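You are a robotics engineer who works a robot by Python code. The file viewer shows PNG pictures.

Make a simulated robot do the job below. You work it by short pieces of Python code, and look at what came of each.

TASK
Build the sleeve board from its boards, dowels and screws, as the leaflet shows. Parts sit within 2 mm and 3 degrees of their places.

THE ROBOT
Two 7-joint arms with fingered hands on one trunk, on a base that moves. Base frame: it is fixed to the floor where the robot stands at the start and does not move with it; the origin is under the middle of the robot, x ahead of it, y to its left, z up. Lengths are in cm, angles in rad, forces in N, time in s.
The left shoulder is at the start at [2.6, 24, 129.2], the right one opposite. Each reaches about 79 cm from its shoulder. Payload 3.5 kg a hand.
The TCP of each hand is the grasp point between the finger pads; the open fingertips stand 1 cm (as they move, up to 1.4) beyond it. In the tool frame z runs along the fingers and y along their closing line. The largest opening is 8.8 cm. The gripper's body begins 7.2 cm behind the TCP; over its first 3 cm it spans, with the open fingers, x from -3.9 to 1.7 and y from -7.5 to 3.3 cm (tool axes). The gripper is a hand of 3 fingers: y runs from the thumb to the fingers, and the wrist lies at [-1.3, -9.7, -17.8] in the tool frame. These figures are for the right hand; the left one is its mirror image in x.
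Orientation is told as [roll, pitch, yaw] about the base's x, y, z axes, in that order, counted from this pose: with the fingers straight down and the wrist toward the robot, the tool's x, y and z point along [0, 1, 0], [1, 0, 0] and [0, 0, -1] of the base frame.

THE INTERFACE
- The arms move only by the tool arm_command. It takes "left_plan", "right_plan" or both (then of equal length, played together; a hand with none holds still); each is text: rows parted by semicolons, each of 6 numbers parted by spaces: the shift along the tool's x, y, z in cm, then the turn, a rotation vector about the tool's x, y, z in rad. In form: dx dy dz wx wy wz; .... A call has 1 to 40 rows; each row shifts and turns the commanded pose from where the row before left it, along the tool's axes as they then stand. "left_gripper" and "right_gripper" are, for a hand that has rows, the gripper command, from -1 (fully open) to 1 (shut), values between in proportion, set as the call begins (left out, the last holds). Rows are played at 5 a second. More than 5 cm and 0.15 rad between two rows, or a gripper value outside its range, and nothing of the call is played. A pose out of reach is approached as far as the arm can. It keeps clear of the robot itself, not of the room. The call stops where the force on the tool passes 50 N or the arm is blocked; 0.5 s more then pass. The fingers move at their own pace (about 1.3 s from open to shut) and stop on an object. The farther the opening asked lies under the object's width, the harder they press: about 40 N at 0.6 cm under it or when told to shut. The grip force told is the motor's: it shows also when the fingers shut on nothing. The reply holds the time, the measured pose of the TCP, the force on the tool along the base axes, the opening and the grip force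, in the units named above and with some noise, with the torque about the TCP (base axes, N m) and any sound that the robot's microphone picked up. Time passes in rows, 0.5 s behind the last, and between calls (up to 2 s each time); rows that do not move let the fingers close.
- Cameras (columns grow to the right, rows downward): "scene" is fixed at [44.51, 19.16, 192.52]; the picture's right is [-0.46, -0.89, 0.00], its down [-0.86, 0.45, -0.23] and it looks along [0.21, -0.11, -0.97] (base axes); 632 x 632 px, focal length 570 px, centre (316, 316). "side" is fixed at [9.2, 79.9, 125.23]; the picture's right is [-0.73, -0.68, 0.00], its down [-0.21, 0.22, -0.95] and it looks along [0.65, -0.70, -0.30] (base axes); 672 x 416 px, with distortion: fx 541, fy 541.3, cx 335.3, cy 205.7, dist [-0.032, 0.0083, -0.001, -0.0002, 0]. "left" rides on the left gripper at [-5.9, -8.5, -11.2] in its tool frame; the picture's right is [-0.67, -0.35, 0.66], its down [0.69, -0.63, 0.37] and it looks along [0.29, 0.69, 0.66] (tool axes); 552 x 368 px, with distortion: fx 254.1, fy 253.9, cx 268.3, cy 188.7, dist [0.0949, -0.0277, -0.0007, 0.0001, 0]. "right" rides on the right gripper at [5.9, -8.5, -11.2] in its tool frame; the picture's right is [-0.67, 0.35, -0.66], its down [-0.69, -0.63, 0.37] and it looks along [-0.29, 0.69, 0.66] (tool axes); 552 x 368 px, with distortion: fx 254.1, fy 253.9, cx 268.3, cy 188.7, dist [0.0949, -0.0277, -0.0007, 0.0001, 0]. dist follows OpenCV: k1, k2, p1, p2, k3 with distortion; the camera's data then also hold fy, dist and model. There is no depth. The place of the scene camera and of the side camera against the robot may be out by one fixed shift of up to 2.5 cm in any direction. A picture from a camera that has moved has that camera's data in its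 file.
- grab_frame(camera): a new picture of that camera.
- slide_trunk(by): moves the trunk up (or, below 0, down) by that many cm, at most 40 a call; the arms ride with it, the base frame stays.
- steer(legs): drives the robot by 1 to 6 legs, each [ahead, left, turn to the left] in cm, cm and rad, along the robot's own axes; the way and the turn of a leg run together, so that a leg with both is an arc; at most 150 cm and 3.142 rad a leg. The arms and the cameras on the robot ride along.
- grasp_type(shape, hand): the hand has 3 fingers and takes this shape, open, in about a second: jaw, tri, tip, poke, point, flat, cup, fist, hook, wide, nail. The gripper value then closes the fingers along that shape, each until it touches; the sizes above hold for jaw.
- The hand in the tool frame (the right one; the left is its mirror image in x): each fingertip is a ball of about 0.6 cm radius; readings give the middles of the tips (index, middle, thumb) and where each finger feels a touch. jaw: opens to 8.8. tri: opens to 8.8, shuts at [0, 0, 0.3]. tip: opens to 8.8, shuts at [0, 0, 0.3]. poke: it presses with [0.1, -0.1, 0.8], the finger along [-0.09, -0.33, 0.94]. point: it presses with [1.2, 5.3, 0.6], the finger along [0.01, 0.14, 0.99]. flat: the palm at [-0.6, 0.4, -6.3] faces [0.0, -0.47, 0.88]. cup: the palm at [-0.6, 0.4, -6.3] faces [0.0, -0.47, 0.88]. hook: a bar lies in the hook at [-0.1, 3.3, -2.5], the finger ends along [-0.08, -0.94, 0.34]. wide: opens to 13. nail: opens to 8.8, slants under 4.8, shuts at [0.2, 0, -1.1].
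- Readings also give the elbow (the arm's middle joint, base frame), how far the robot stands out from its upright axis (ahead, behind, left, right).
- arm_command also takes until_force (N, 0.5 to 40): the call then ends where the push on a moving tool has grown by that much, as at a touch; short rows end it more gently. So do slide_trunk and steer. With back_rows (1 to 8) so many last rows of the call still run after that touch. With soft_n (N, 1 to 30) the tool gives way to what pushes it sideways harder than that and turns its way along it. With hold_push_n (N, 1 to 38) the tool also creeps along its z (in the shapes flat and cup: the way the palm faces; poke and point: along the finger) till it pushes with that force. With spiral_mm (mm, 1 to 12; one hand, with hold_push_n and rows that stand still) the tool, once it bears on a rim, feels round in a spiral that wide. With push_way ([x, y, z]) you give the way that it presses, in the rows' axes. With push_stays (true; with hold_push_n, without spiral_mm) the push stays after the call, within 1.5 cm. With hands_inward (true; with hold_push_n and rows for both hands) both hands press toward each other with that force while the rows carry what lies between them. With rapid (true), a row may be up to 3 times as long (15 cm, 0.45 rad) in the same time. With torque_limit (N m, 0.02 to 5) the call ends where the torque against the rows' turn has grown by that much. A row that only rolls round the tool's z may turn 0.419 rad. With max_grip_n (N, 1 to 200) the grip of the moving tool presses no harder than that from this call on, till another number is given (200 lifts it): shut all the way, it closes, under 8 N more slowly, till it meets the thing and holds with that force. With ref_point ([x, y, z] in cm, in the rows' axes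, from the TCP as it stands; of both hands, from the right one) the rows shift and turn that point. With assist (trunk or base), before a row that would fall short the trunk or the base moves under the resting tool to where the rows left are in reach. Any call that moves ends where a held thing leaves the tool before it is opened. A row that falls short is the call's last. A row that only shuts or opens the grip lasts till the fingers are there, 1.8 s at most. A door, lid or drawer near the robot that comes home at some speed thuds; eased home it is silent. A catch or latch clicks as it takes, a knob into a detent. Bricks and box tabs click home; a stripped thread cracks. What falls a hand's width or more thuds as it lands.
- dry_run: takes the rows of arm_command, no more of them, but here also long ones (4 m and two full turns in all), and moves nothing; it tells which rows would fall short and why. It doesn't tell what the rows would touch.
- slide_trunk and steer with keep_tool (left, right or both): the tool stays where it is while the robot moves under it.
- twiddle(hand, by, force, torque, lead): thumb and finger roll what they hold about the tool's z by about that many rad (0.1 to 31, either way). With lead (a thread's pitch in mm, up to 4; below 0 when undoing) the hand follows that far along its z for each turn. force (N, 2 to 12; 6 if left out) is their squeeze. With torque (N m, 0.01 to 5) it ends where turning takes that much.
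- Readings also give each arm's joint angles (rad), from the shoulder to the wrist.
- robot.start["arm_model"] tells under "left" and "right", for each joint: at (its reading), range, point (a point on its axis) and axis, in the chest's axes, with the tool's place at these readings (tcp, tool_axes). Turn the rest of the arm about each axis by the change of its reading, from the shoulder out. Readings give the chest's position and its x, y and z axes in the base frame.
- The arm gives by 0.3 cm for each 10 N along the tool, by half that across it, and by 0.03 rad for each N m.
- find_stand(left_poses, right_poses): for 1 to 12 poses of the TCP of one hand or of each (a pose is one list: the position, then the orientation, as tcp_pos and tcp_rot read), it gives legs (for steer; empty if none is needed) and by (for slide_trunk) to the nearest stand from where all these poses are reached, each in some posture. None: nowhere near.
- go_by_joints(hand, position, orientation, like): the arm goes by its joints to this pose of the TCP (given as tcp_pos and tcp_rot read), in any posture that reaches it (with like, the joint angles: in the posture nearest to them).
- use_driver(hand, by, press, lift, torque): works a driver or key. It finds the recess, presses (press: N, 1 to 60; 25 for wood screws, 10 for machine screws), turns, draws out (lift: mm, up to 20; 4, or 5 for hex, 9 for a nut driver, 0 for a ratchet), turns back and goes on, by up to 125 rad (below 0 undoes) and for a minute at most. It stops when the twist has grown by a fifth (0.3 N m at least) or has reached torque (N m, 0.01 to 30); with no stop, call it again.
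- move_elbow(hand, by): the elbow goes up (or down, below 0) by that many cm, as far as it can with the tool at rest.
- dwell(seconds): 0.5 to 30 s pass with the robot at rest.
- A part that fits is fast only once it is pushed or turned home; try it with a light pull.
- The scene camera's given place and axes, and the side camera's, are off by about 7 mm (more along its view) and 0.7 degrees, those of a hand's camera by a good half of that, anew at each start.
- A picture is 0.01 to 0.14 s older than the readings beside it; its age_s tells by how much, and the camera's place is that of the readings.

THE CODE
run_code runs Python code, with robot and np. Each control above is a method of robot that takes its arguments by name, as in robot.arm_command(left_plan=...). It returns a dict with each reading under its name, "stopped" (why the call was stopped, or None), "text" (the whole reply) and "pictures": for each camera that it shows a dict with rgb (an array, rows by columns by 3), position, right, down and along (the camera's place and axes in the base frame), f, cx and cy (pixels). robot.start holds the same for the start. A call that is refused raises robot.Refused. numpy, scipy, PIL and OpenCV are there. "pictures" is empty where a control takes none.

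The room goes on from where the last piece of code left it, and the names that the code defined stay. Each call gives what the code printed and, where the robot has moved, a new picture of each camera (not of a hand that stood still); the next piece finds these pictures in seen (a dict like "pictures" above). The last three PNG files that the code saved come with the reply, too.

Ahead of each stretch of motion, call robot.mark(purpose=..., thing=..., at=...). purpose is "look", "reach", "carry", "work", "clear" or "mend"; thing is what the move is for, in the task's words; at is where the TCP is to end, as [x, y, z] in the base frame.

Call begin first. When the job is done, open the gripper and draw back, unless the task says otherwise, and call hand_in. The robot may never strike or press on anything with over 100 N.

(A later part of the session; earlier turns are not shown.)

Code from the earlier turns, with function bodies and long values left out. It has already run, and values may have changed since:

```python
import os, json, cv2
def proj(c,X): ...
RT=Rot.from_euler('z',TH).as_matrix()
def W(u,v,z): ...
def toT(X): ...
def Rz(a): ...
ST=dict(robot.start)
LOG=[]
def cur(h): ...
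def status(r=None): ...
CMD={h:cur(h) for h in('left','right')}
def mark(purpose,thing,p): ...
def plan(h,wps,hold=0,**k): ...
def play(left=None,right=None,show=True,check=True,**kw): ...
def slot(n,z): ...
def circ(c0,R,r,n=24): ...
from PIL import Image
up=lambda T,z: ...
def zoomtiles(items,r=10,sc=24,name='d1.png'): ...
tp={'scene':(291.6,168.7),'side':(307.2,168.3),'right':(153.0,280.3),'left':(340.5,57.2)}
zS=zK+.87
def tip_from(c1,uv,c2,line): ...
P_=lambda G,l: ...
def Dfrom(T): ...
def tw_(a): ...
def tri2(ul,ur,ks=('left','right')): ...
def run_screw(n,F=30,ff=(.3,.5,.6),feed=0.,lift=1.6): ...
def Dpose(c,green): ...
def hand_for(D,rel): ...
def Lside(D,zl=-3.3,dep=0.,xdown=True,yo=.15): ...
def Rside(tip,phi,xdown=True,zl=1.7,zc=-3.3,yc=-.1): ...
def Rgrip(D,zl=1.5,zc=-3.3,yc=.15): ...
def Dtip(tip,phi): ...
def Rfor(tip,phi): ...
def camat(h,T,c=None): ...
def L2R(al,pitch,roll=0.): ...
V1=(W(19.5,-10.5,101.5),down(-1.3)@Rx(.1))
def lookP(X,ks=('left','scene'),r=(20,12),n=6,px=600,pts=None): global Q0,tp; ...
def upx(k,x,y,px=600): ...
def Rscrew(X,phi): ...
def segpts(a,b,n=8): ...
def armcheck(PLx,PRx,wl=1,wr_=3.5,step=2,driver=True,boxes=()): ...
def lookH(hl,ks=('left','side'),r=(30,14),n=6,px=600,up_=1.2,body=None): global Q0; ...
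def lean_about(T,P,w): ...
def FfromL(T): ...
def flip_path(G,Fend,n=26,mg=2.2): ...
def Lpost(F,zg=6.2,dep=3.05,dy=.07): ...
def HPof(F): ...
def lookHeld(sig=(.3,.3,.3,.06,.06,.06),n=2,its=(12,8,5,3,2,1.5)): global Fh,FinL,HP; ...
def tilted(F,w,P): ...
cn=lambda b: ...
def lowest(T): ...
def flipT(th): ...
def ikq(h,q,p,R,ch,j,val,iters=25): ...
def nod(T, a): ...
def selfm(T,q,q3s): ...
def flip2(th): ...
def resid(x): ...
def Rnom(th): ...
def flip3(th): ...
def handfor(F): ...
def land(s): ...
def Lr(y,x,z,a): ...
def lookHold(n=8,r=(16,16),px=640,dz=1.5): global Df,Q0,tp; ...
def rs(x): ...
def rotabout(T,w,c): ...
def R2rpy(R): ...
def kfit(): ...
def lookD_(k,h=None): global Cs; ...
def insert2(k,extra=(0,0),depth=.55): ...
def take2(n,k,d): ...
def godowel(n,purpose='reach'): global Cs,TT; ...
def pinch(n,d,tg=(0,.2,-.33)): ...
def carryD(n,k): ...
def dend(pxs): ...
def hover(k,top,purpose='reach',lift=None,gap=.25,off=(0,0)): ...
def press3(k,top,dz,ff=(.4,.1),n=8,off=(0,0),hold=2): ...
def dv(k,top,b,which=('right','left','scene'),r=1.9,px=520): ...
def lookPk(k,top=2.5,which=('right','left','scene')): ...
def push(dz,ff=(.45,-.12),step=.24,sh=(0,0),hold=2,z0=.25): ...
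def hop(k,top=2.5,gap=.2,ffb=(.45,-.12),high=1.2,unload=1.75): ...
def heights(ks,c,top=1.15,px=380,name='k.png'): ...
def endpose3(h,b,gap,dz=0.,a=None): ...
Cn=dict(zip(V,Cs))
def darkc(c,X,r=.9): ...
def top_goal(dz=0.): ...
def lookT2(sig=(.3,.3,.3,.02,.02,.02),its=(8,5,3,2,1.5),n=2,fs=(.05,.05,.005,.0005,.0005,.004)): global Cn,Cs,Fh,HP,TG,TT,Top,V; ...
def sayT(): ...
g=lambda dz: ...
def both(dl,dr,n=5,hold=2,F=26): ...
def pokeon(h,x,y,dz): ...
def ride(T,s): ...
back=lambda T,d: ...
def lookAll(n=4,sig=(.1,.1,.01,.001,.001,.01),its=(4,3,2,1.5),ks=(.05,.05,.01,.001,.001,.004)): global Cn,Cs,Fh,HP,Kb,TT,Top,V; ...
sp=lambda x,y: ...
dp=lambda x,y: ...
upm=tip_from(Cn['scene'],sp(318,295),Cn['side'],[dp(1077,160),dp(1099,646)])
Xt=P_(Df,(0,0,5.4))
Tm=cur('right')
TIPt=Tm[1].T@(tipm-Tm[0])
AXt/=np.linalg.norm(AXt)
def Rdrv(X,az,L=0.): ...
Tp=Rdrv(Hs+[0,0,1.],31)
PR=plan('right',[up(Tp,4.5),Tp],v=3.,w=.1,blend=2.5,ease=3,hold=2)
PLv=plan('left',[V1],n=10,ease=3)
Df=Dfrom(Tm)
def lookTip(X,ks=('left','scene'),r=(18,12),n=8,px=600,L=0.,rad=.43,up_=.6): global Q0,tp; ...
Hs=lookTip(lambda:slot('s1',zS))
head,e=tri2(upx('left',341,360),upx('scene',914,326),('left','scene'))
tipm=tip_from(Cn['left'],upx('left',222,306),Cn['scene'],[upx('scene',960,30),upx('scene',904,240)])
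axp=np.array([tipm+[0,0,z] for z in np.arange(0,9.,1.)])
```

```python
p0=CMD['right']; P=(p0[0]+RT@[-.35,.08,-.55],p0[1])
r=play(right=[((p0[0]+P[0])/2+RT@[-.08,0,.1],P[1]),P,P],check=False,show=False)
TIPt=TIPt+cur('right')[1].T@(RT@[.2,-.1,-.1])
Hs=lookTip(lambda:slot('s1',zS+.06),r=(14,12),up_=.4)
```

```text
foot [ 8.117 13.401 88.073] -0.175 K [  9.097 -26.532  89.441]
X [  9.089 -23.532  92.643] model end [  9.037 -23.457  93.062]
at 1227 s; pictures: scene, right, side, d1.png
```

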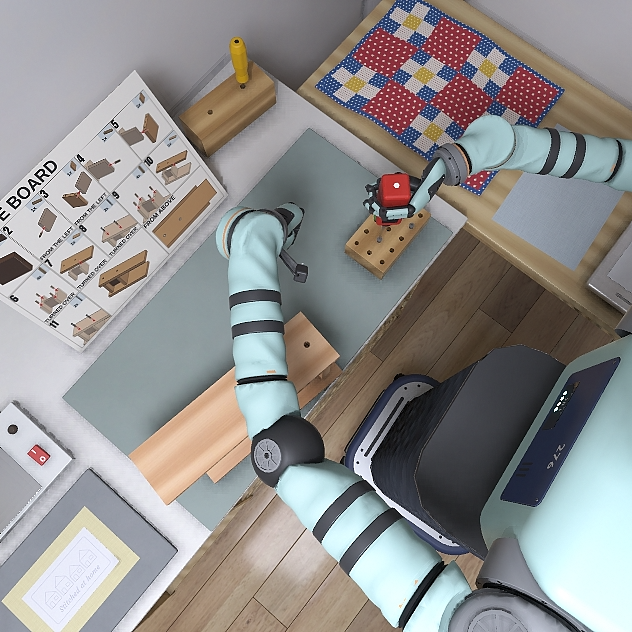

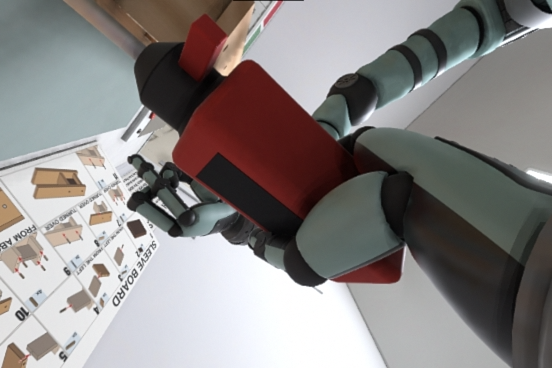

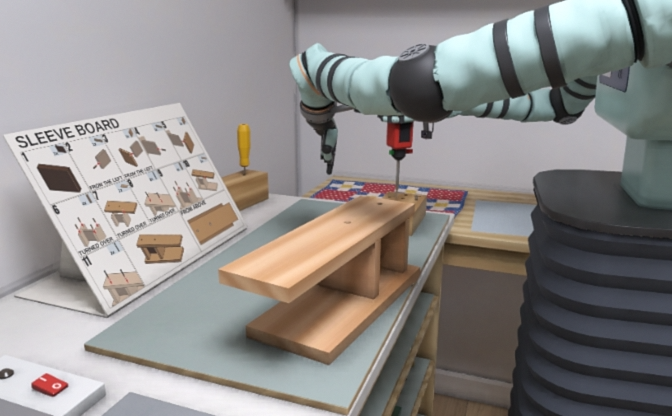

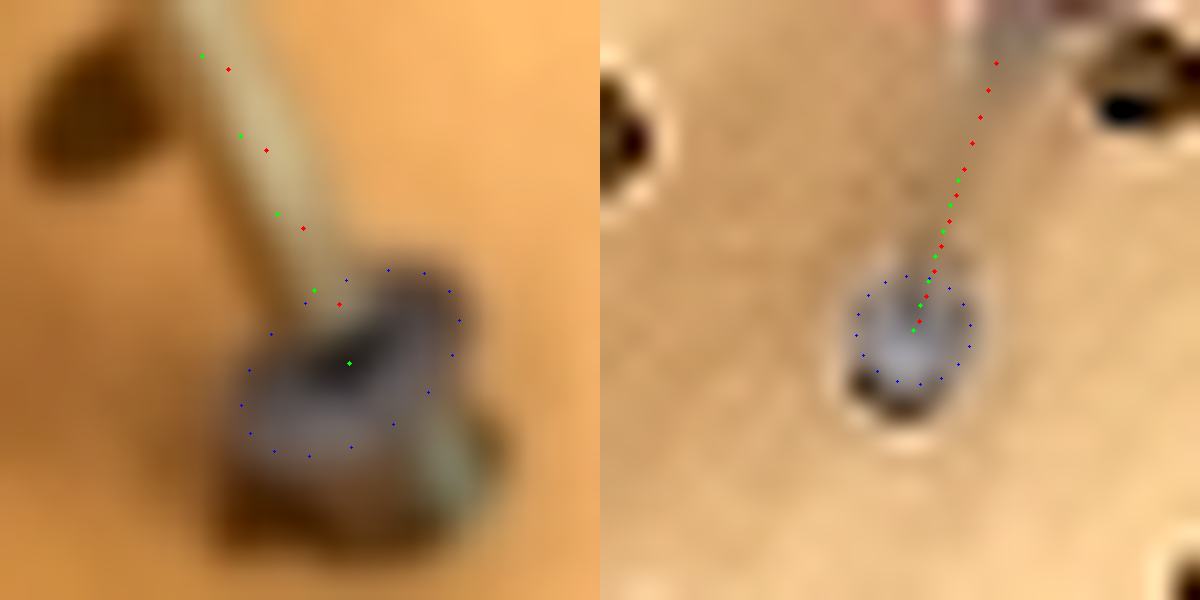

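```python
p0=CMD['right']; z0=cur('right')[0][2]
mark('work','screw',p0[0]-[0,0,.8])
r=play(right=[up(p0,-z) for z in(.25,.5,.75,.95,.95,.95)],check=False); print(cur('right')[0][2]-z0,ST.get('right_mean force'))
Hs=lookTip(lambda:slot('s1',zS+.06),r=(14,12),up_=.4)
```

```text
L [ 19.426 -10.563 101.67 ] dcmd [-0.074 -0.063  0.17 ] [-0.007 -0.002  0.001] F [-1.  -0.8  0. ] M [0.01 0.02 0.  ] w 0.0 0.0
R [ 12.22 -21.94 110.18] dcmd [0.105 0.07  0.322] [-0.003  0.006  0.003] F [ 0.4 -0.5  8.7] M [-0.18  0.23  0.05] w 2.34 40.1
  > right_touch: [[0.65, 2.71, -2.46], [-0.68, 2.48, -2.14], [0.05, -1.49, -1.66]]
  > right joints allow a turn about the tool's z of: [2.443, -1.571]
  > stops so far: 1, the hardest at 77 N
-0.7599999999999909 [0.29, 0.25, 6.83]
foot [ 8.121 13.386 88.076] -0.175 K [  9.096 -26.531  89.441]
X [  9.089 -23.531  92.643] model end [  8.933 -23.502  92.33 ]
at 1229 s; pictures: scene, right, side, d1.png
```

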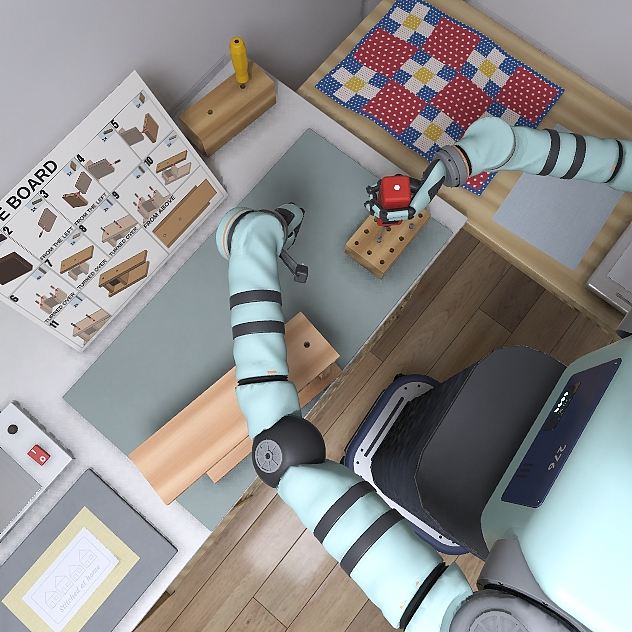

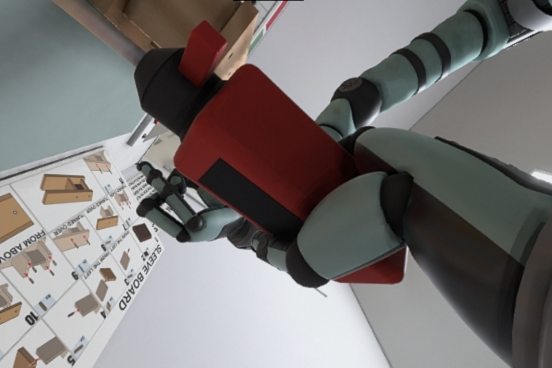

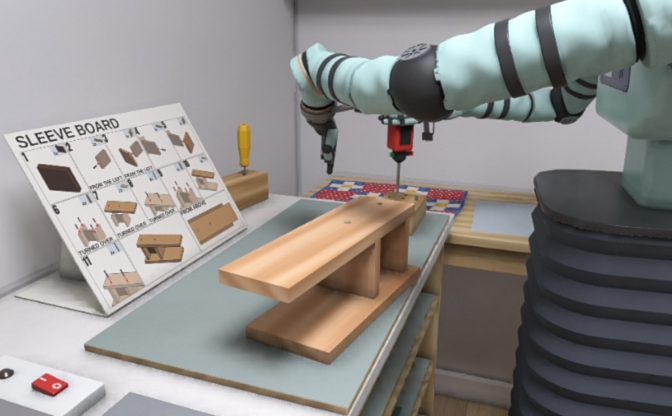

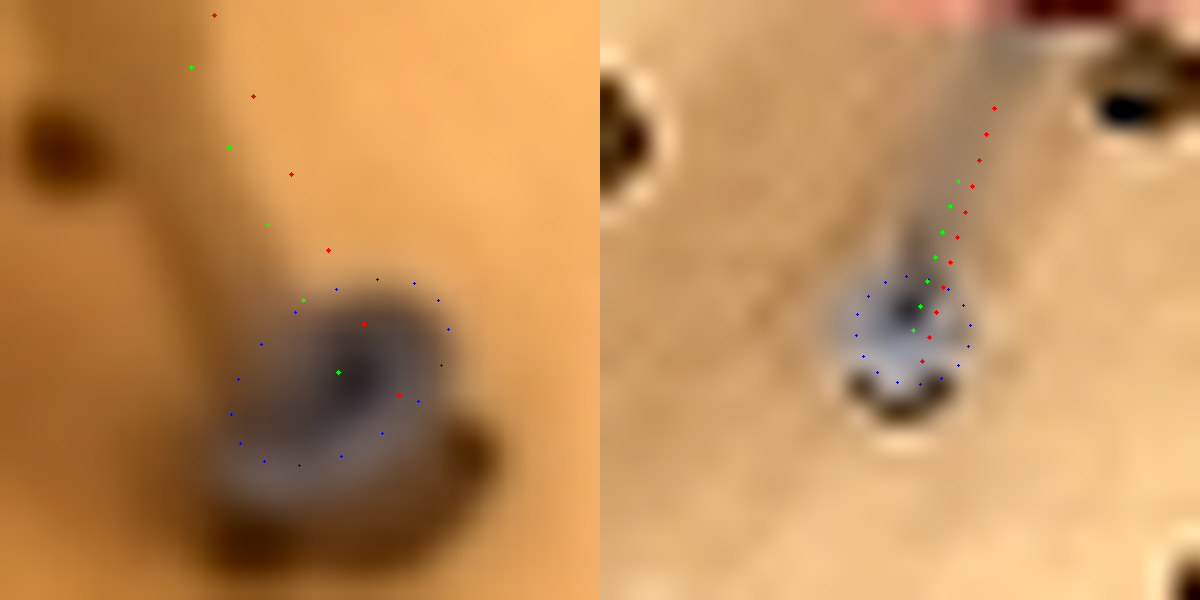

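```python
import inspect
print(TIPt,AXt)
status()
print(LOG[-3:] if len(str(LOG[-3:]))<1500 else len(LOG))
X=lookTip(lambda:slot('s1',zS+.06),ks=('left','scene'),r=(24,14))
```

```text
[18.085 -0.781 -2.045] [-0.995  0.062 -0.081]
L [ 19.426 -10.563 101.67 ] dcmd [-0.074 -0.063  0.17 ] [-0.007 -0.002  0.001] F [-1.  -0.8  0. ] M [0.01 0.02 0.  ] w 0.0 0.0
R [ 12.22 -21.94 110.18] dcmd [0.105 0.07  0.322] [-0.003  0.006  0.003] F [ 0.4 -0.5  8.7] M [-0.18  0.23  0.05] w 2.34 40.1
450
foot [ 8.12  13.4   88.081] -0.175 K [  9.099 -26.54   89.44 ]
X [  9.092 -23.54   92.643] model end [  8.933 -23.502  92.33 ]
at 1231 s; pictures: d1.png
```

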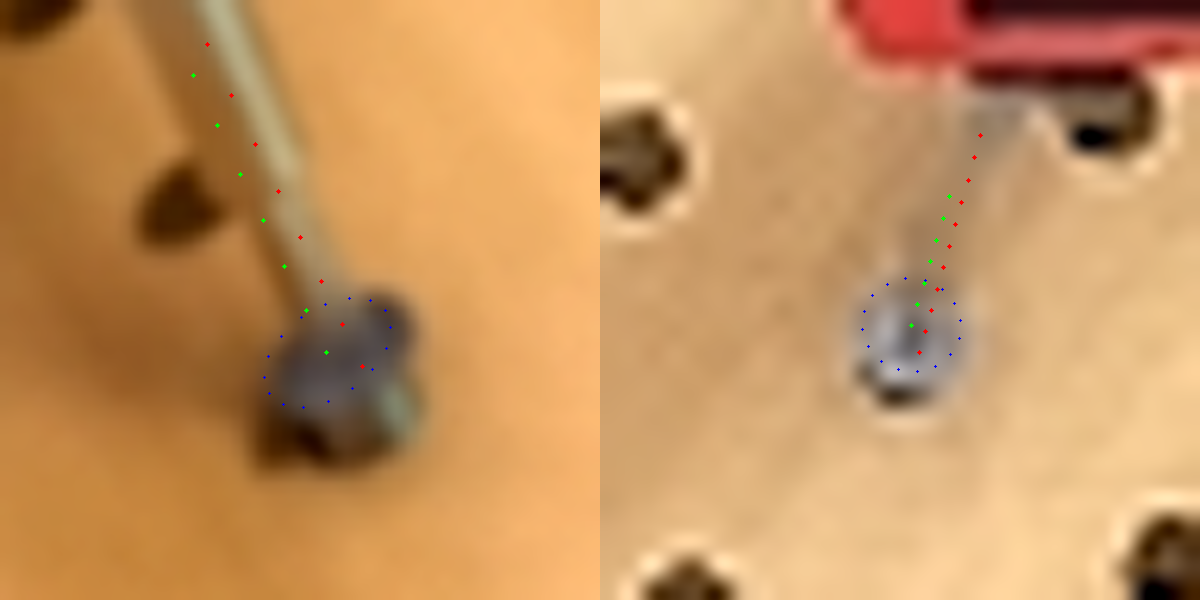

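```python
T1=up(CMD['right'],2.4)
mark('carry','screw',T1[0])
r=play(right=plan('right',[T1],v=.6,hold=2))
X=lookTip(lambda:slot('s1',zS+.06),ks=('left','scene'),r=(40,20),up_=1.2)
```

```text
L [ 19.476 -10.573 101.65 ] dcmd [-0.024 -0.073  0.15 ] [-0.007 -0.001  0.001] F [ 0.   0.  -0.3] M [-0.    0.02  0.  ] w 0.0 0.2
R [ 12.234 -21.881 112.35 ] dcmd [0.119 0.129 0.092] [-0.001  0.     0.   ] F [-0.6 -1.5 -3.1] M [ 0.02 -0.13  0.01] w 2.37 39.6
  > right_touch: [[0.64, 2.66, -2.43], [-1.13, 2.46, -2.2], [0.18, -1.55, -1.73]]
  > right joints allow a turn about the tool's z of: [2.443, -1.745]
  > stops so far: 1, the hardest at 77 N
foot [ 8.121 13.39  88.085] -0.175 K [  9.102 -26.545  89.439]
X [  9.095 -23.545  92.643] model end [  9.045 -23.396  94.478]
at 1233 s; pictures: scene, right, side, d1.png
```

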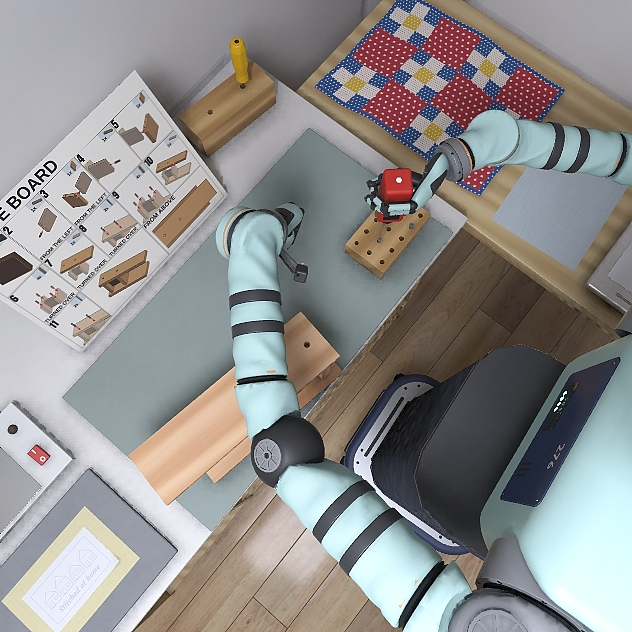

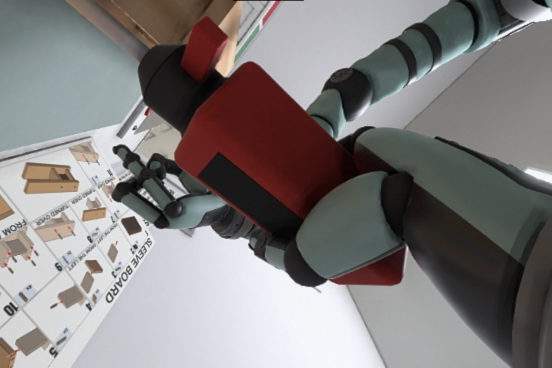

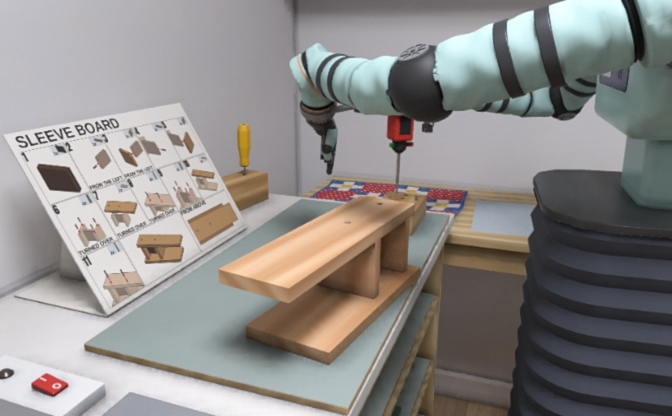

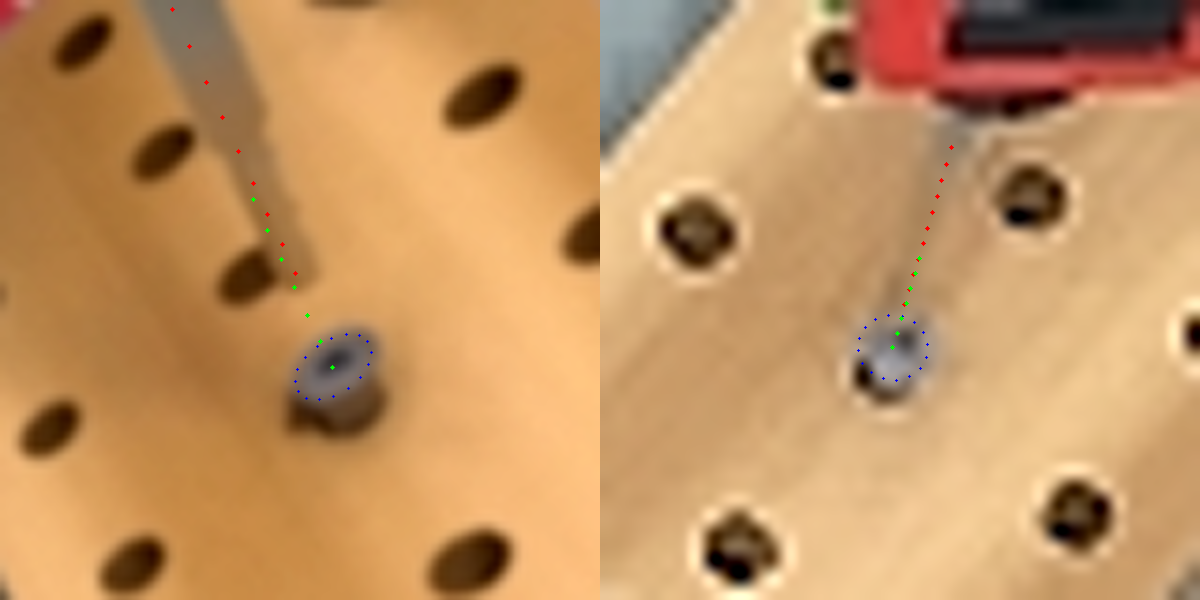

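```python
print(type(LOG[0]))
for i,l in enumerate(LOG):
    s=l if isinstance(l,str) else (l.get('text','') if isinstance(l,dict) else str(l))
    if 'recess' in s or 'magnet' in s or 'driver' in s:
        print(i,[x for x in s.split('\n') if not x.startswith(('left_','right_','trunk','robot x','stands','chest'))])
Xr,e=tri2(upx('left',335,361),upx('scene',903,341),ks=('left','scene')); print(toT(Xr),e)
for k in Cn: print(k,toT(Cn[k]['t']))
```

```text
<class 'dict'>
[  9.047 -23.726  92.528] 0.04916966353781081
left [ 11.337  -4.832 113.417]
right [  6.984 -34.675 106.92 ]
scene [ -6.074  13.82  192.921]
side [-16.049  82.934 125.643]
at 1233 s; pictures: none, as the robot has not moved
```

```python
print(LOG[-1].keys())
X=lookTip(lambda:slot('s1',zS+.06),ks=('left','scene','side'),r=(22,12,22),up_=1.0,n=12)
```

```text
dict_keys(['stopped', 'text', 'clock', 'left_tcp_pos', 'left_tcp_rot', 'left_contact_force', 'left_mean force', 'left_ft_torque', 'left_grip_width', 'left_gripper_force', 'left_shape', 'left_fingertips', 'left_joint angles', 'left_elbow', 'right_tcp_pos', 'right_tcp_rot', 'right_contact_force', 'right_mean force', 'right_ft_torque', 'right_grip_width', 'right_gripper_force', 'right_shape', 'right_fingertips', 'right_touch', 'right_joint angles', 'right_elbow', "right joints allow a turn about the tool's z of", 'trunk travel left (down, up)', 'robot x, y, heading', 'stands out', 'chest position', 'chest axes', 'stops so far'])
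foot [ 8.122 13.388 88.089] -0.175 K [  9.104 -26.547  89.438]
X [  9.097 -23.548  92.643] model end [  9.045 -23.396  94.478]
at 1233 s; pictures: d1.png
```

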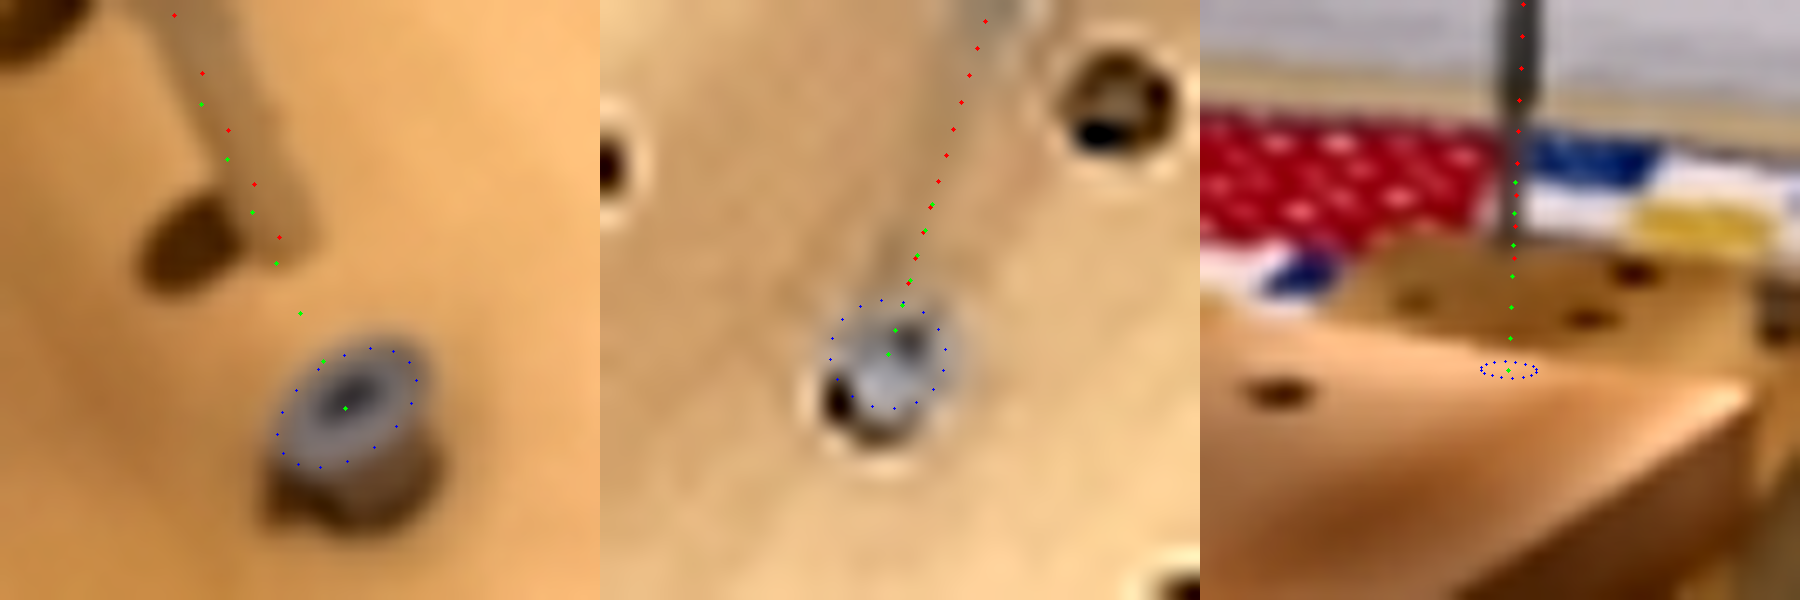

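```python
def chromaview(k,X,rr,px=600,up_=1.0,L=0.):
    c=Cn[k]; Tm=cur('right'); ax=Tm[1]@AXt; tp=Tm[0]+Tm[1]@TIPt-ax*L
    uv=proj(c,X+[0,0,up_])[0]; q=(int(uv[0]-rr),int(uv[1]-rr)); sc=px/(2*rr); Q0[k]=(np.array(q,float),sc)
    im=c['rgb'][q[1]:q[1]+2*rr,q[0]:q[0]+2*rr].astype(float)
    g=(im[...,2]-im[...,0])/(im.sum(2)+30); lo,hi=np.percentile(g,2),np.percentile(g,90); g=np.clip((g-lo)/(hi-lo),0,1)*255
    o=cv2.resize(g.astype(np.uint8),(px,px),interpolation=cv2.INTER_CUBIC); o=np.dstack([o]*3).copy(); f=lambda p:(int((p[0]-q[0])*sc),int((p[1]-q[1])*sc))
    for p in proj(c,np.array([tp+ax*s for s in np.arange(0,5.1,.5)])): cv2.circle(o,f(p),3,(255,0,0),-1)
    for p in proj(c,circ(X,np.eye(3),.43,16)): cv2.circle(o,f(p),2,(0,0,255),-1)
    return o
Image.fromarray(np.concatenate([chromaview('left',X,24),chromaview('scene',X,13)],1)).save('d1.png')
print(RT)
```

```text
[[ 0.92  -0.391  0.   ]
 [ 0.391  0.92   0.   ]
 [ 0.     0.     1.   ]]
at 1233 s; pictures: d1.png
```

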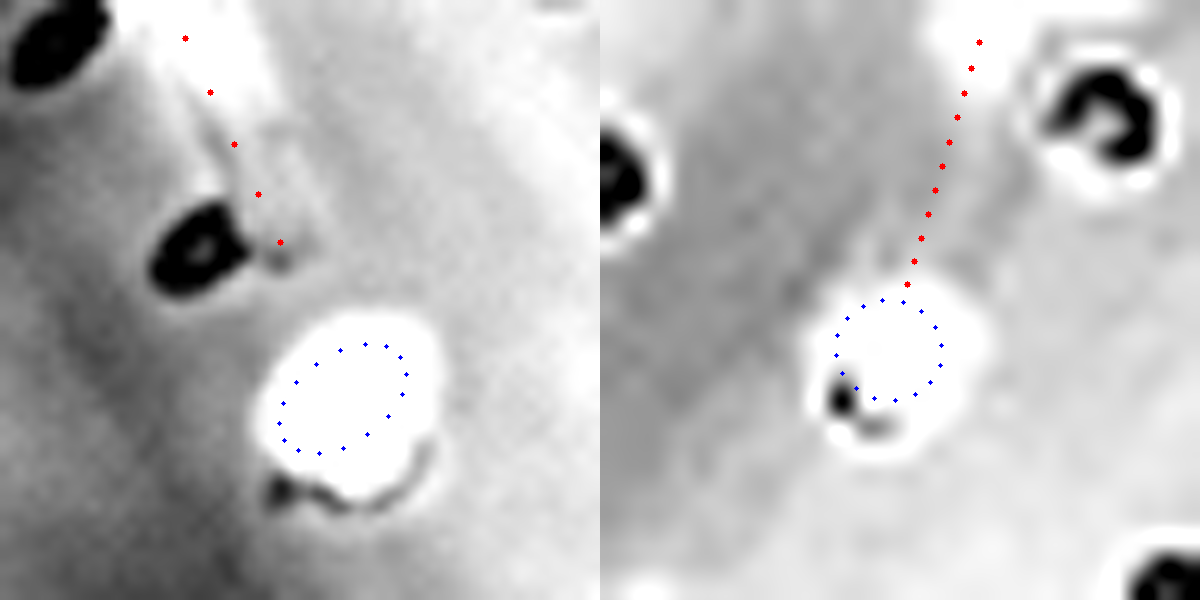

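```python
from collections import Counter
kc=Counter(k for l in LOG for k in l.keys()); print({k:v for k,v in kc.items() if v<60})
known=('clock','left_','right_','trunk travel','robot x','stands out','chest','left j','right j','stops so')
for i,l in enumerate(LOG):
    ex=[x for x in l['text'].split('\n') if not x.startswith(known)]
    if ex and 500<l['clock']<1000 and any(w in ' '.join(ex) for w in('turn','screw','bit','click')): print(i,l['clock'],ex)
```

```text
{'stopped in row 11 (left hand)': 1, 'stopped in row 6 (left hand)': 2, 'stopped in row 7 (right hand)': 2, 'stopped in row 9 (right hand)': 1, 'stopped in row 4 (right hand)': 4, 'stopped in row 8 (right hand)': 2, 'heard': 7, 'stopped in row 14 (right hand)': 1, 'stopped in row 13 (right hand)': 2, 'stopped in row 3 (right hand)': 1, 'stopped in row 7 (left hand)': 1, 'stopped in row 9 (left hand)': 1, 'stopped in row 12 (left hand)': 1, 'turned': 1, 'left_still pressing with': 20, 'stopped in row 5 (right hand)': 3, 'stopped in row 1 (right hand)': 1, 'right hand out of reach, approached as far as the arm can': 1, 'stopped in leg 1': 1, 'left hand out of reach, approached as far as the arm can': 1, 'stopped in row 11 (right hand)': 1, 'stopped in row 12 (right hand)': 1}
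238 627.8 ['turned: 0.0', 'stopped: nothing hangs on the bit']
252 662.0 ['heard: thud, click, thud']
268 715.8 ['heard: click']
338 904.0 ['heard: click']
at 1233 s; pictures: none, as the robot has not moved
```

```python
from scipy.ndimage import map_coordinates
lookAll(24)
def xsec(k,ss,half=5.,L=0.,step=.125):
    c=Cn[k]; Tm=cur('right'); ax=Tm[1]@AXt; tp=Tm[0]+Tm[1]@TIPt-ax*L
    P=proj(c,np.array([tp+ax*s for s in ss])); d=P[-1]-P[0]; d/=np.linalg.norm(d); nrm=np.array([-d[1],d[0]]); o=np.arange(-half,half+1e-9,step)
    pts=P[:,None,:]+o[None,:,None]*nrm
    return np.stack([map_coordinates(c['rgb'][...,j].astype(float),[pts[...,1]-.5,pts[...,0]-.5],order=3,mode='nearest') for j in range(3)],-1),nrm
ss=np.arange(-.6,5.5,.04)
A_,nrm=xsec('scene',ss,half=6); print(nrm)
A_=A_[::-1]
lum=A_.mean(2); m=np.median(lum); 
def st(a,lo,hi): return np.clip((a-lo)/(hi-lo),0,1)*255
o1=np.dstack([st(A_[...,j],np.median(A_[...,j])-22,np.median(A_[...,j])+22) for j in range(3)])
o1=cv2.resize(o1.astype(np.uint8),None,fx=5,fy=5,interpolation=cv2.INTER_CUBIC); h,w=o1.shape[:2]
for s in np.arange(0,5.1,.5): cv2.circle(o1,(w//2,int(h*(1-(s+.6)/6.1))),3,(255,0,0),-1)
B_,n2=xsec('left',ss,half=12,step=.25); B_=B_[::-1]
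o2=np.dstack([st(B_[...,j],np.median(B_[...,j])-45,np.median(B_[...,j])+45) for j in range(3)])
o2=cv2.resize(o2.astype(np.uint8),None,fx=5,fy=5,interpolation=cv2.INTER_CUBIC)
for s in np.arange(0,5.1,.5): cv2.circle(o2,(w//2,int(h*(1-(s+.6)/6.1))),3,(255,0,0),-1)
C_,n3=xsec('side',ss,half=6); C_=C_[::-1]
o3=cv2.resize(np.clip(C_,0,255).astype(np.uint8),None,fx=5,fy=5,interpolation=cv2.INTER_CUBIC)
for s in np.arange(0,5.1,.5): cv2.circle(o3,(w//2,int(h*(1-(s+.6)/6.1))),3,(255,0,0),-1)
Image.fromarray(np.concatenate([o1,o2,o3],1)).save('d1.png')
```

```text
foot [ 8.122 13.386 88.092] -0.175 K [  9.106 -26.549  89.437]
[0.959 0.284]
at 1233 s; pictures: d1.png
```

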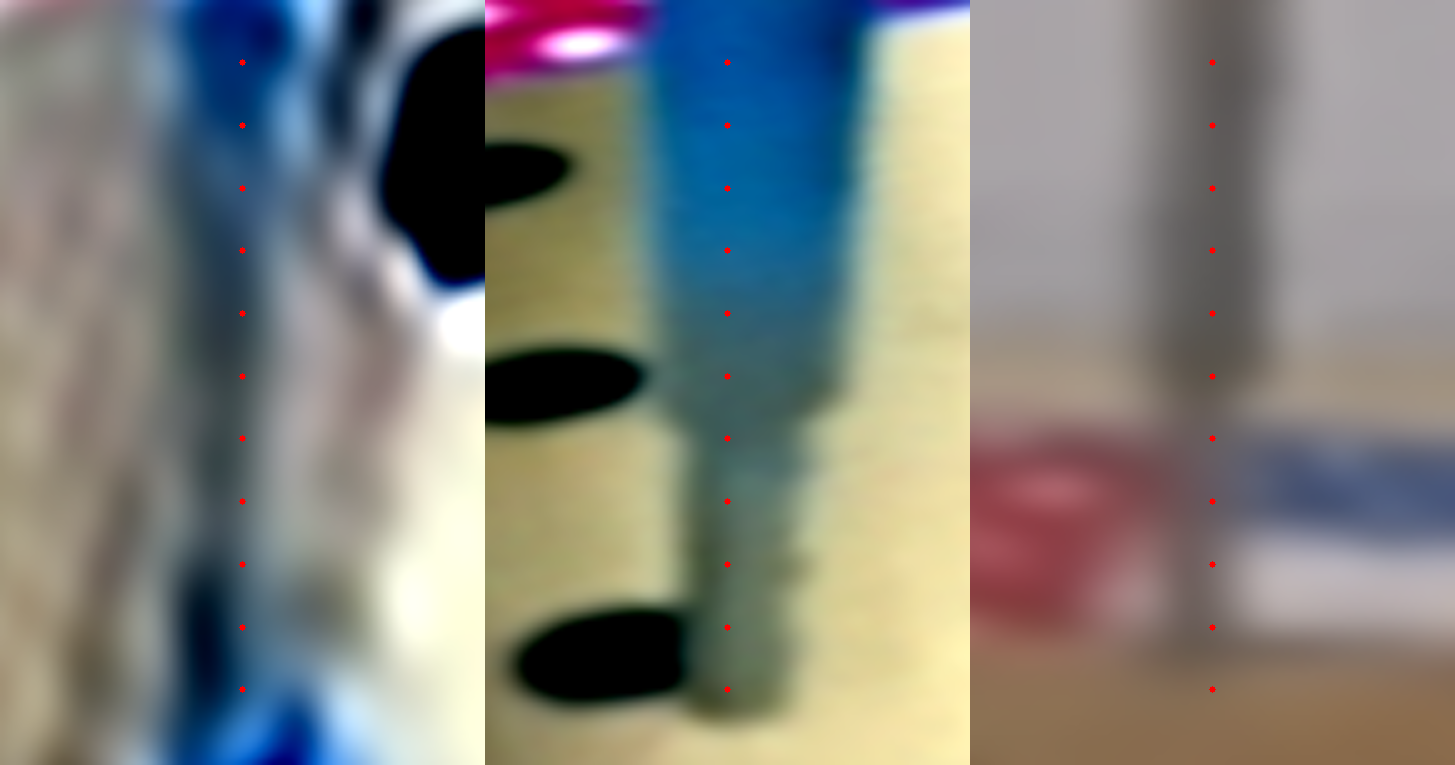

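```python
Tm=cur('right'); TIPt=TIPt+Tm[1].T@(RT@np.array([-.03,.2,.17]))
Xs1=W(9.06,-23.63,92.64)
tpn=Tm[0]+Tm[1]@TIPt; print(toT(tpn))
d=Xs1+[0,0,.3]-tpn; print(d@RT)
T1=(CMD['right'][0]+d,CMD['right'][1])
mark('mend','screw',T1[0])
r=play(right=plan('right',[T1],v=.6,hold=2))
X=lookTip(lambda:Xs1,ks=('left','scene'),r=(18,12),up_=.5,n=12)
```

```text
[  9.015 -23.196  94.648]
[ 0.045 -0.434 -1.708]
L [ 19.48  -10.564 101.65 ] dcmd [-0.02  -0.064  0.15 ] [-0.007 -0.001  0.001] F [0.2 0.6 0.3] M [-0.03 -0.03  0.02] w 0.0 0.1
R [ 12.156 -22.5   110.65 ] dcmd [-0.005 -0.056  0.1  ] [0.002 0.001 0.001] F [-0.2 -0.2 -3.6] M [ 0.1  -0.11 -0.03] w 2.33 40.2
  > right_touch: [[0.59, 2.72, -2.38], [-1.08, 2.49, -2.2], [0.04, -1.46, -1.69]]
  > right joints allow a turn about the tool's z of: [2.443, -1.571]
  > stops so far: 1, the hardest at 77 N
foot [ 8.119 13.383 88.096] -0.175 K [  9.105 -26.554  89.436]
X [  9.06 -23.63  92.64] model end [  8.925 -23.763  92.947]
at 1235 s; pictures: scene, right, side, d1.png
```

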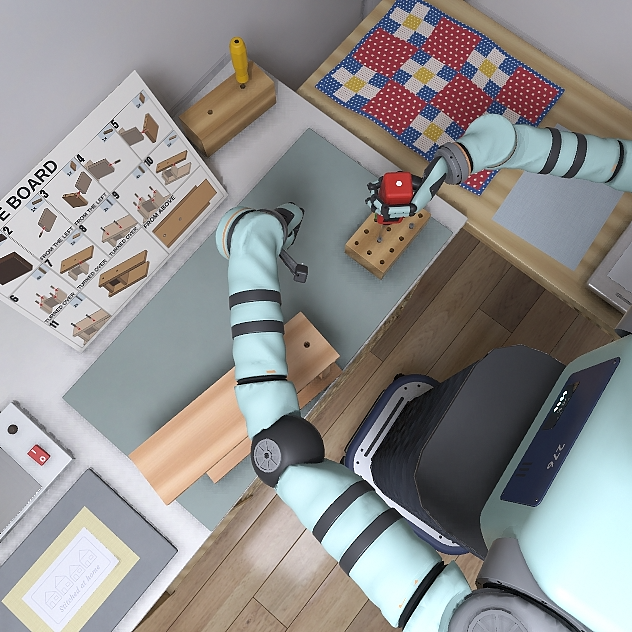

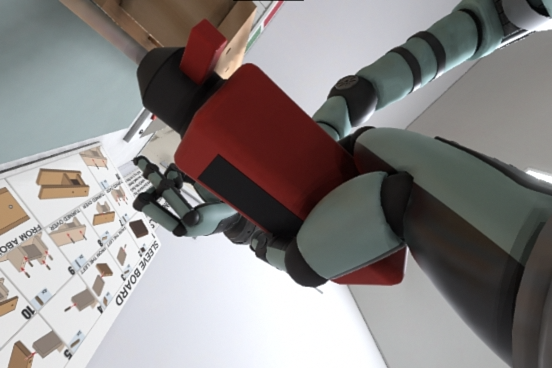

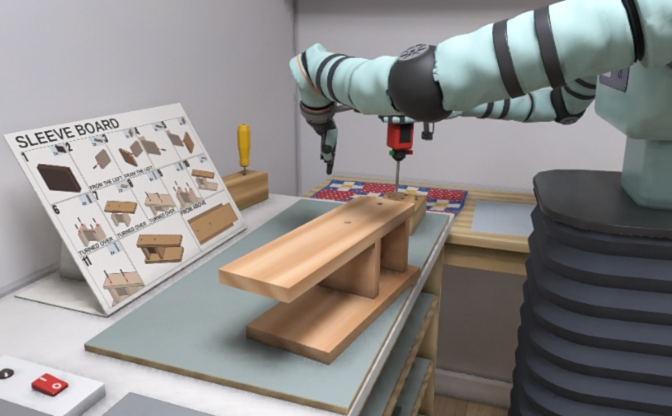

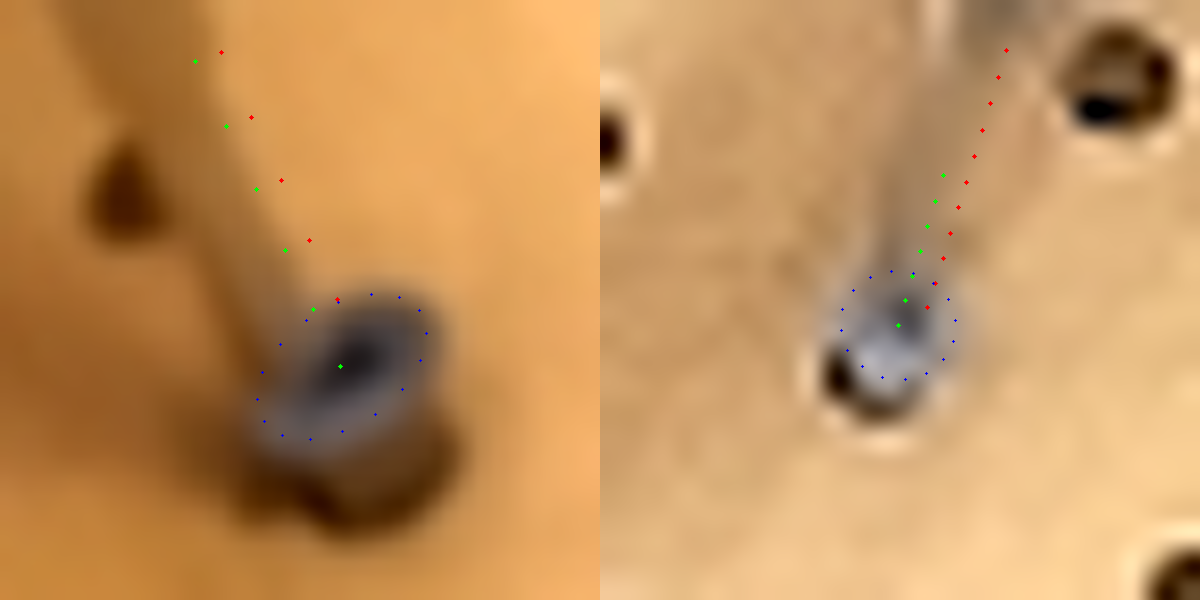

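```python
for l in LOG[-14:]: print(l['clock'],l.get('right_touch'),l['right_grip_width'],l['right_fingertips'],l['right_contact_force'])
def xs3(L=0.,lo=-.6,hi=5.5):
    ss=np.arange(lo,hi,(hi-lo)/150); out=[]
    for k,half,step,rg in(('scene',6,.125,22),('left',12,.25,45),('side',6,.125,0)):
        A_,n_=xsec(k,ss,half=half,step=step,L=L); A_=A_[::-1]
        o=np.dstack([st(A_[...,j],np.median(A_[...,j])-rg,np.median(A_[...,j])+rg) for j in range(3)]) if rg else np.clip(A_,0,255)
        o=cv2.resize(o.astype(np.uint8),None,fx=5,fy=5,interpolation=cv2.INTER_CUBIC); h,w=o.shape[:2]
        for s in np.arange(0,hi,.5): cv2.circle(o,(w//2,int(h*(1-(s-lo)/(hi-lo)))),3,(255,0,0),-1)
        out.append(o)
    Image.fromarray(np.concatenate(out,1)).save('d2.png')
xs3()
```

```text
1194.1 [[-0.03, 0.21, 0.74], None, None] 0.02 [[0.15, -0.09, 0.17], [-0.71, -0.24, -3.9], [0.52, -0.25, -3.32]] [-1.1, -7.1, 34.7]
1198.9 None 0.02 [[0.15, 0.02, 0.28], [-0.71, -0.24, -3.9], [0.52, -0.25, -3.32]] [-0.5, -0.1, 0.1]
1199.8 None 8.03 [[0.41, 4.46, 0.4], [-0.89, 4.72, 0.36], [-0.05, -4.69, 0.22]] [-0.1, -0.1, 0.5]
1202.1 None 8.05 [[0.5, 4.86, 0.33], [-0.93, 4.97, 0.29], [0.02, -4.97, 0.12]] [-0.3, 0.8, 0.7]
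1209.1 None 7.94 [[0.52, 4.14, 0.48], [-0.93, 4.42, 0.32], [0.02, -4.41, 0.24]] [-0.7, -0.3, 1.4]
1210.3 [[0.88, 2.02, -5.54], None, [0.57, -1.99, -5.11]] 7.69 [[0.52, 4.14, 0.48], [-0.98, 4.12, 0.29], [0.0, -3.68, 0.39]] [0.3, -0.1, 0.2]
1212.6 [[0.38, 2.58, -2.29], None, [0.03, -1.52, -1.78]] 2.36 [[0.22, 1.51, -0.05], [-0.84, 0.78, -0.22], [0.03, -0.96, -0.08]] [0.7, -1.1, -2.5]
1217.0 [[0.68, 2.59, -2.22], [-0.76, 2.51, -2.13], [0.03, -1.5, -1.74]] 2.36 [[0.52, 1.42, 0.02], [-0.82, 0.61, -0.46], [0.12, -0.78, -0.04]] [-0.1, 0.0, -3.4]
1222.3 [[0.74, 2.65, -2.48], [-0.69, 2.48, -2.03], [0.12, -1.5, -1.68]] 2.36 [[0.64, 1.5, 0.1], [-0.84, 0.5, -0.7], [0.08, -0.94, -0.1]] [0.8, -0.4, -2.8]
1226.1 [[0.73, 2.66, -2.42], [-0.71, 2.51, -2.17], [0.1, -1.48, -1.71]] 2.35 [[0.56, 1.37, -0.05], [-0.82, 0.34, -0.66], [0.11, -0.77, -0.09]] [0.1, -0.5, -2.7]
1226.8 [[0.81, 2.69, -2.4], [-0.72, 2.5, -2.2], [0.09, -1.55, -1.7]] 2.35 [[0.56, 1.37, -0.05], [-0.82, 0.34, -0.66], [0.11, -0.77, -0.09]] [0.1, 0.8, -3.4]
1228.2 [[0.65, 2.71, -2.46], [-0.68, 2.48, -2.14], [0.05, -1.49, -1.66]] 2.34 [[0.49, 1.34, -0.01], [-0.78, 0.5, -0.61], [0.06, -0.77, -0.04]] [0.6, -0.3, 8.7]
1233.0 [[0.64, 2.66, -2.43], [-1.13, 2.46, -2.2], [0.18, -1.55, -1.73]] 2.37 [[0.45, 1.36, -0.01], [-0.92, 0.36, -0.55], [0.15, -0.75, -0.12]] [0.0, -1.6, -3.1]
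1234.6 [[0.59, 2.72, -2.38], [-1.08, 2.49, -2.2], [0.04, -1.46, -1.69]] 2.33 [[0.45, 1.36, -0.01], [-0.92, 0.36, -0.55], [0.03, -0.79, -0.16]] [-0.1, -0.3, -3.6]
at 1235 s; pictures: d2.png
```

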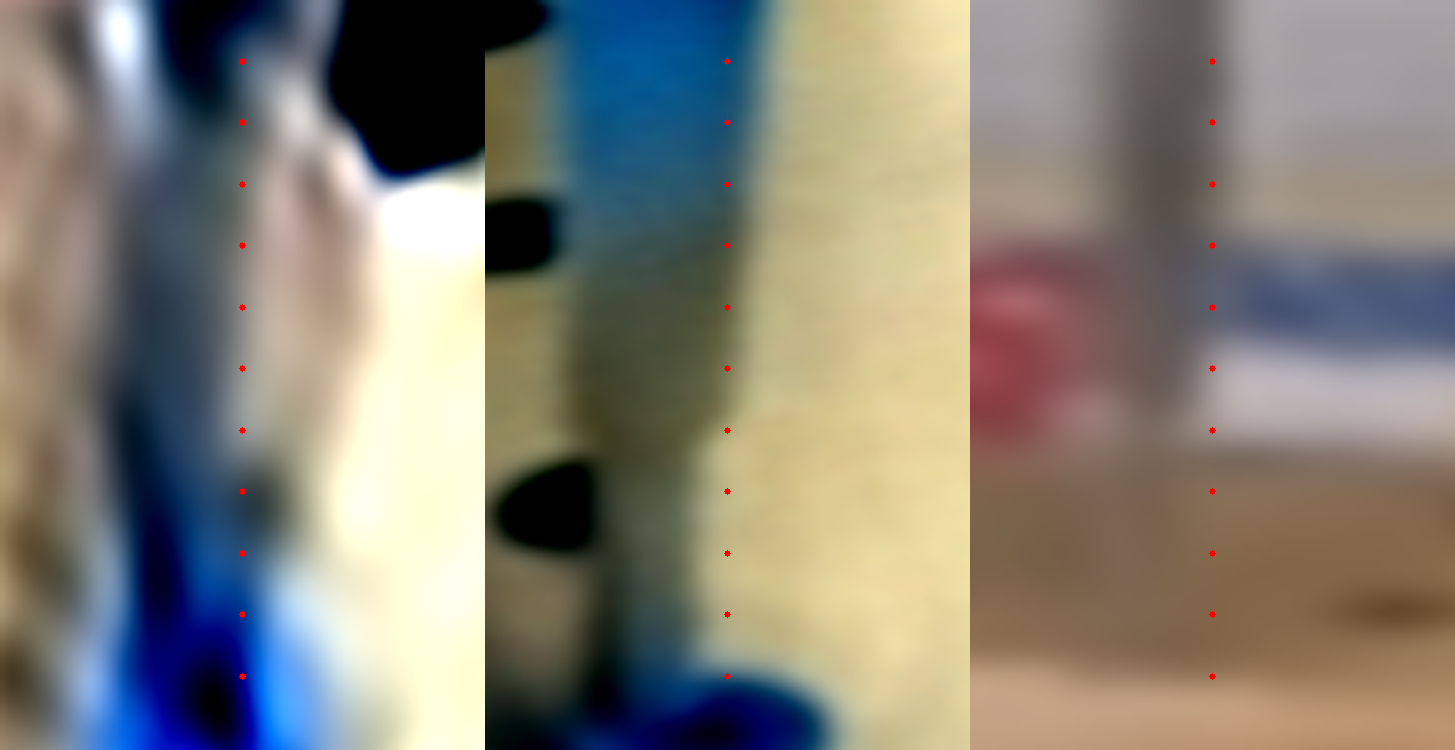

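```python
Tm=cur('right'); TIPt=TIPt+Tm[1].T@(RT@np.array([.36,.13,-.03]))
T1=(CMD['right'][0]+RT@np.array([-.22,0,-.08]),CMD['right'][1])
r=play(right=plan('right',[T1],v=.2,hold=1))
X=lookTip(lambda:Xs1,ks=('left','scene'),r=(18,12),up_=.5,n=12); xs3()
```

```text
L [ 19.48  -10.564 101.65 ] dcmd [-0.02  -0.064  0.15 ] [-0.007 -0.001  0.001] F [-0.3  0.8  0.1] M [-0.01 -0.02  0.01] w 0.0 0.0
R [ 11.984 -22.47  110.57 ] dcmd [ 0.043 -0.026  0.1  ] [-0.001 -0.001  0.   ] F [ 0.6 -0.6 -3.6] M [ 0.08 -0.1  -0.02] w 2.33 39.8
  > right_touch: [[0.62, 2.76, -2.4], [-1.1, 2.46, -2.17], [-0.02, -1.54, -1.72]]
  > right joints allow a turn about the tool's z of: [2.443, -1.571]
  > stops so far: 1, the hardest at 77 N
foot [ 8.12  13.383 88.098] -0.175 K [  9.109 -26.556  89.436]
X [  9.06 -23.63  92.64] model end [  9.148 -23.661  92.835]
at 1236 s; pictures: scene, side, d1.png, d2.png
```

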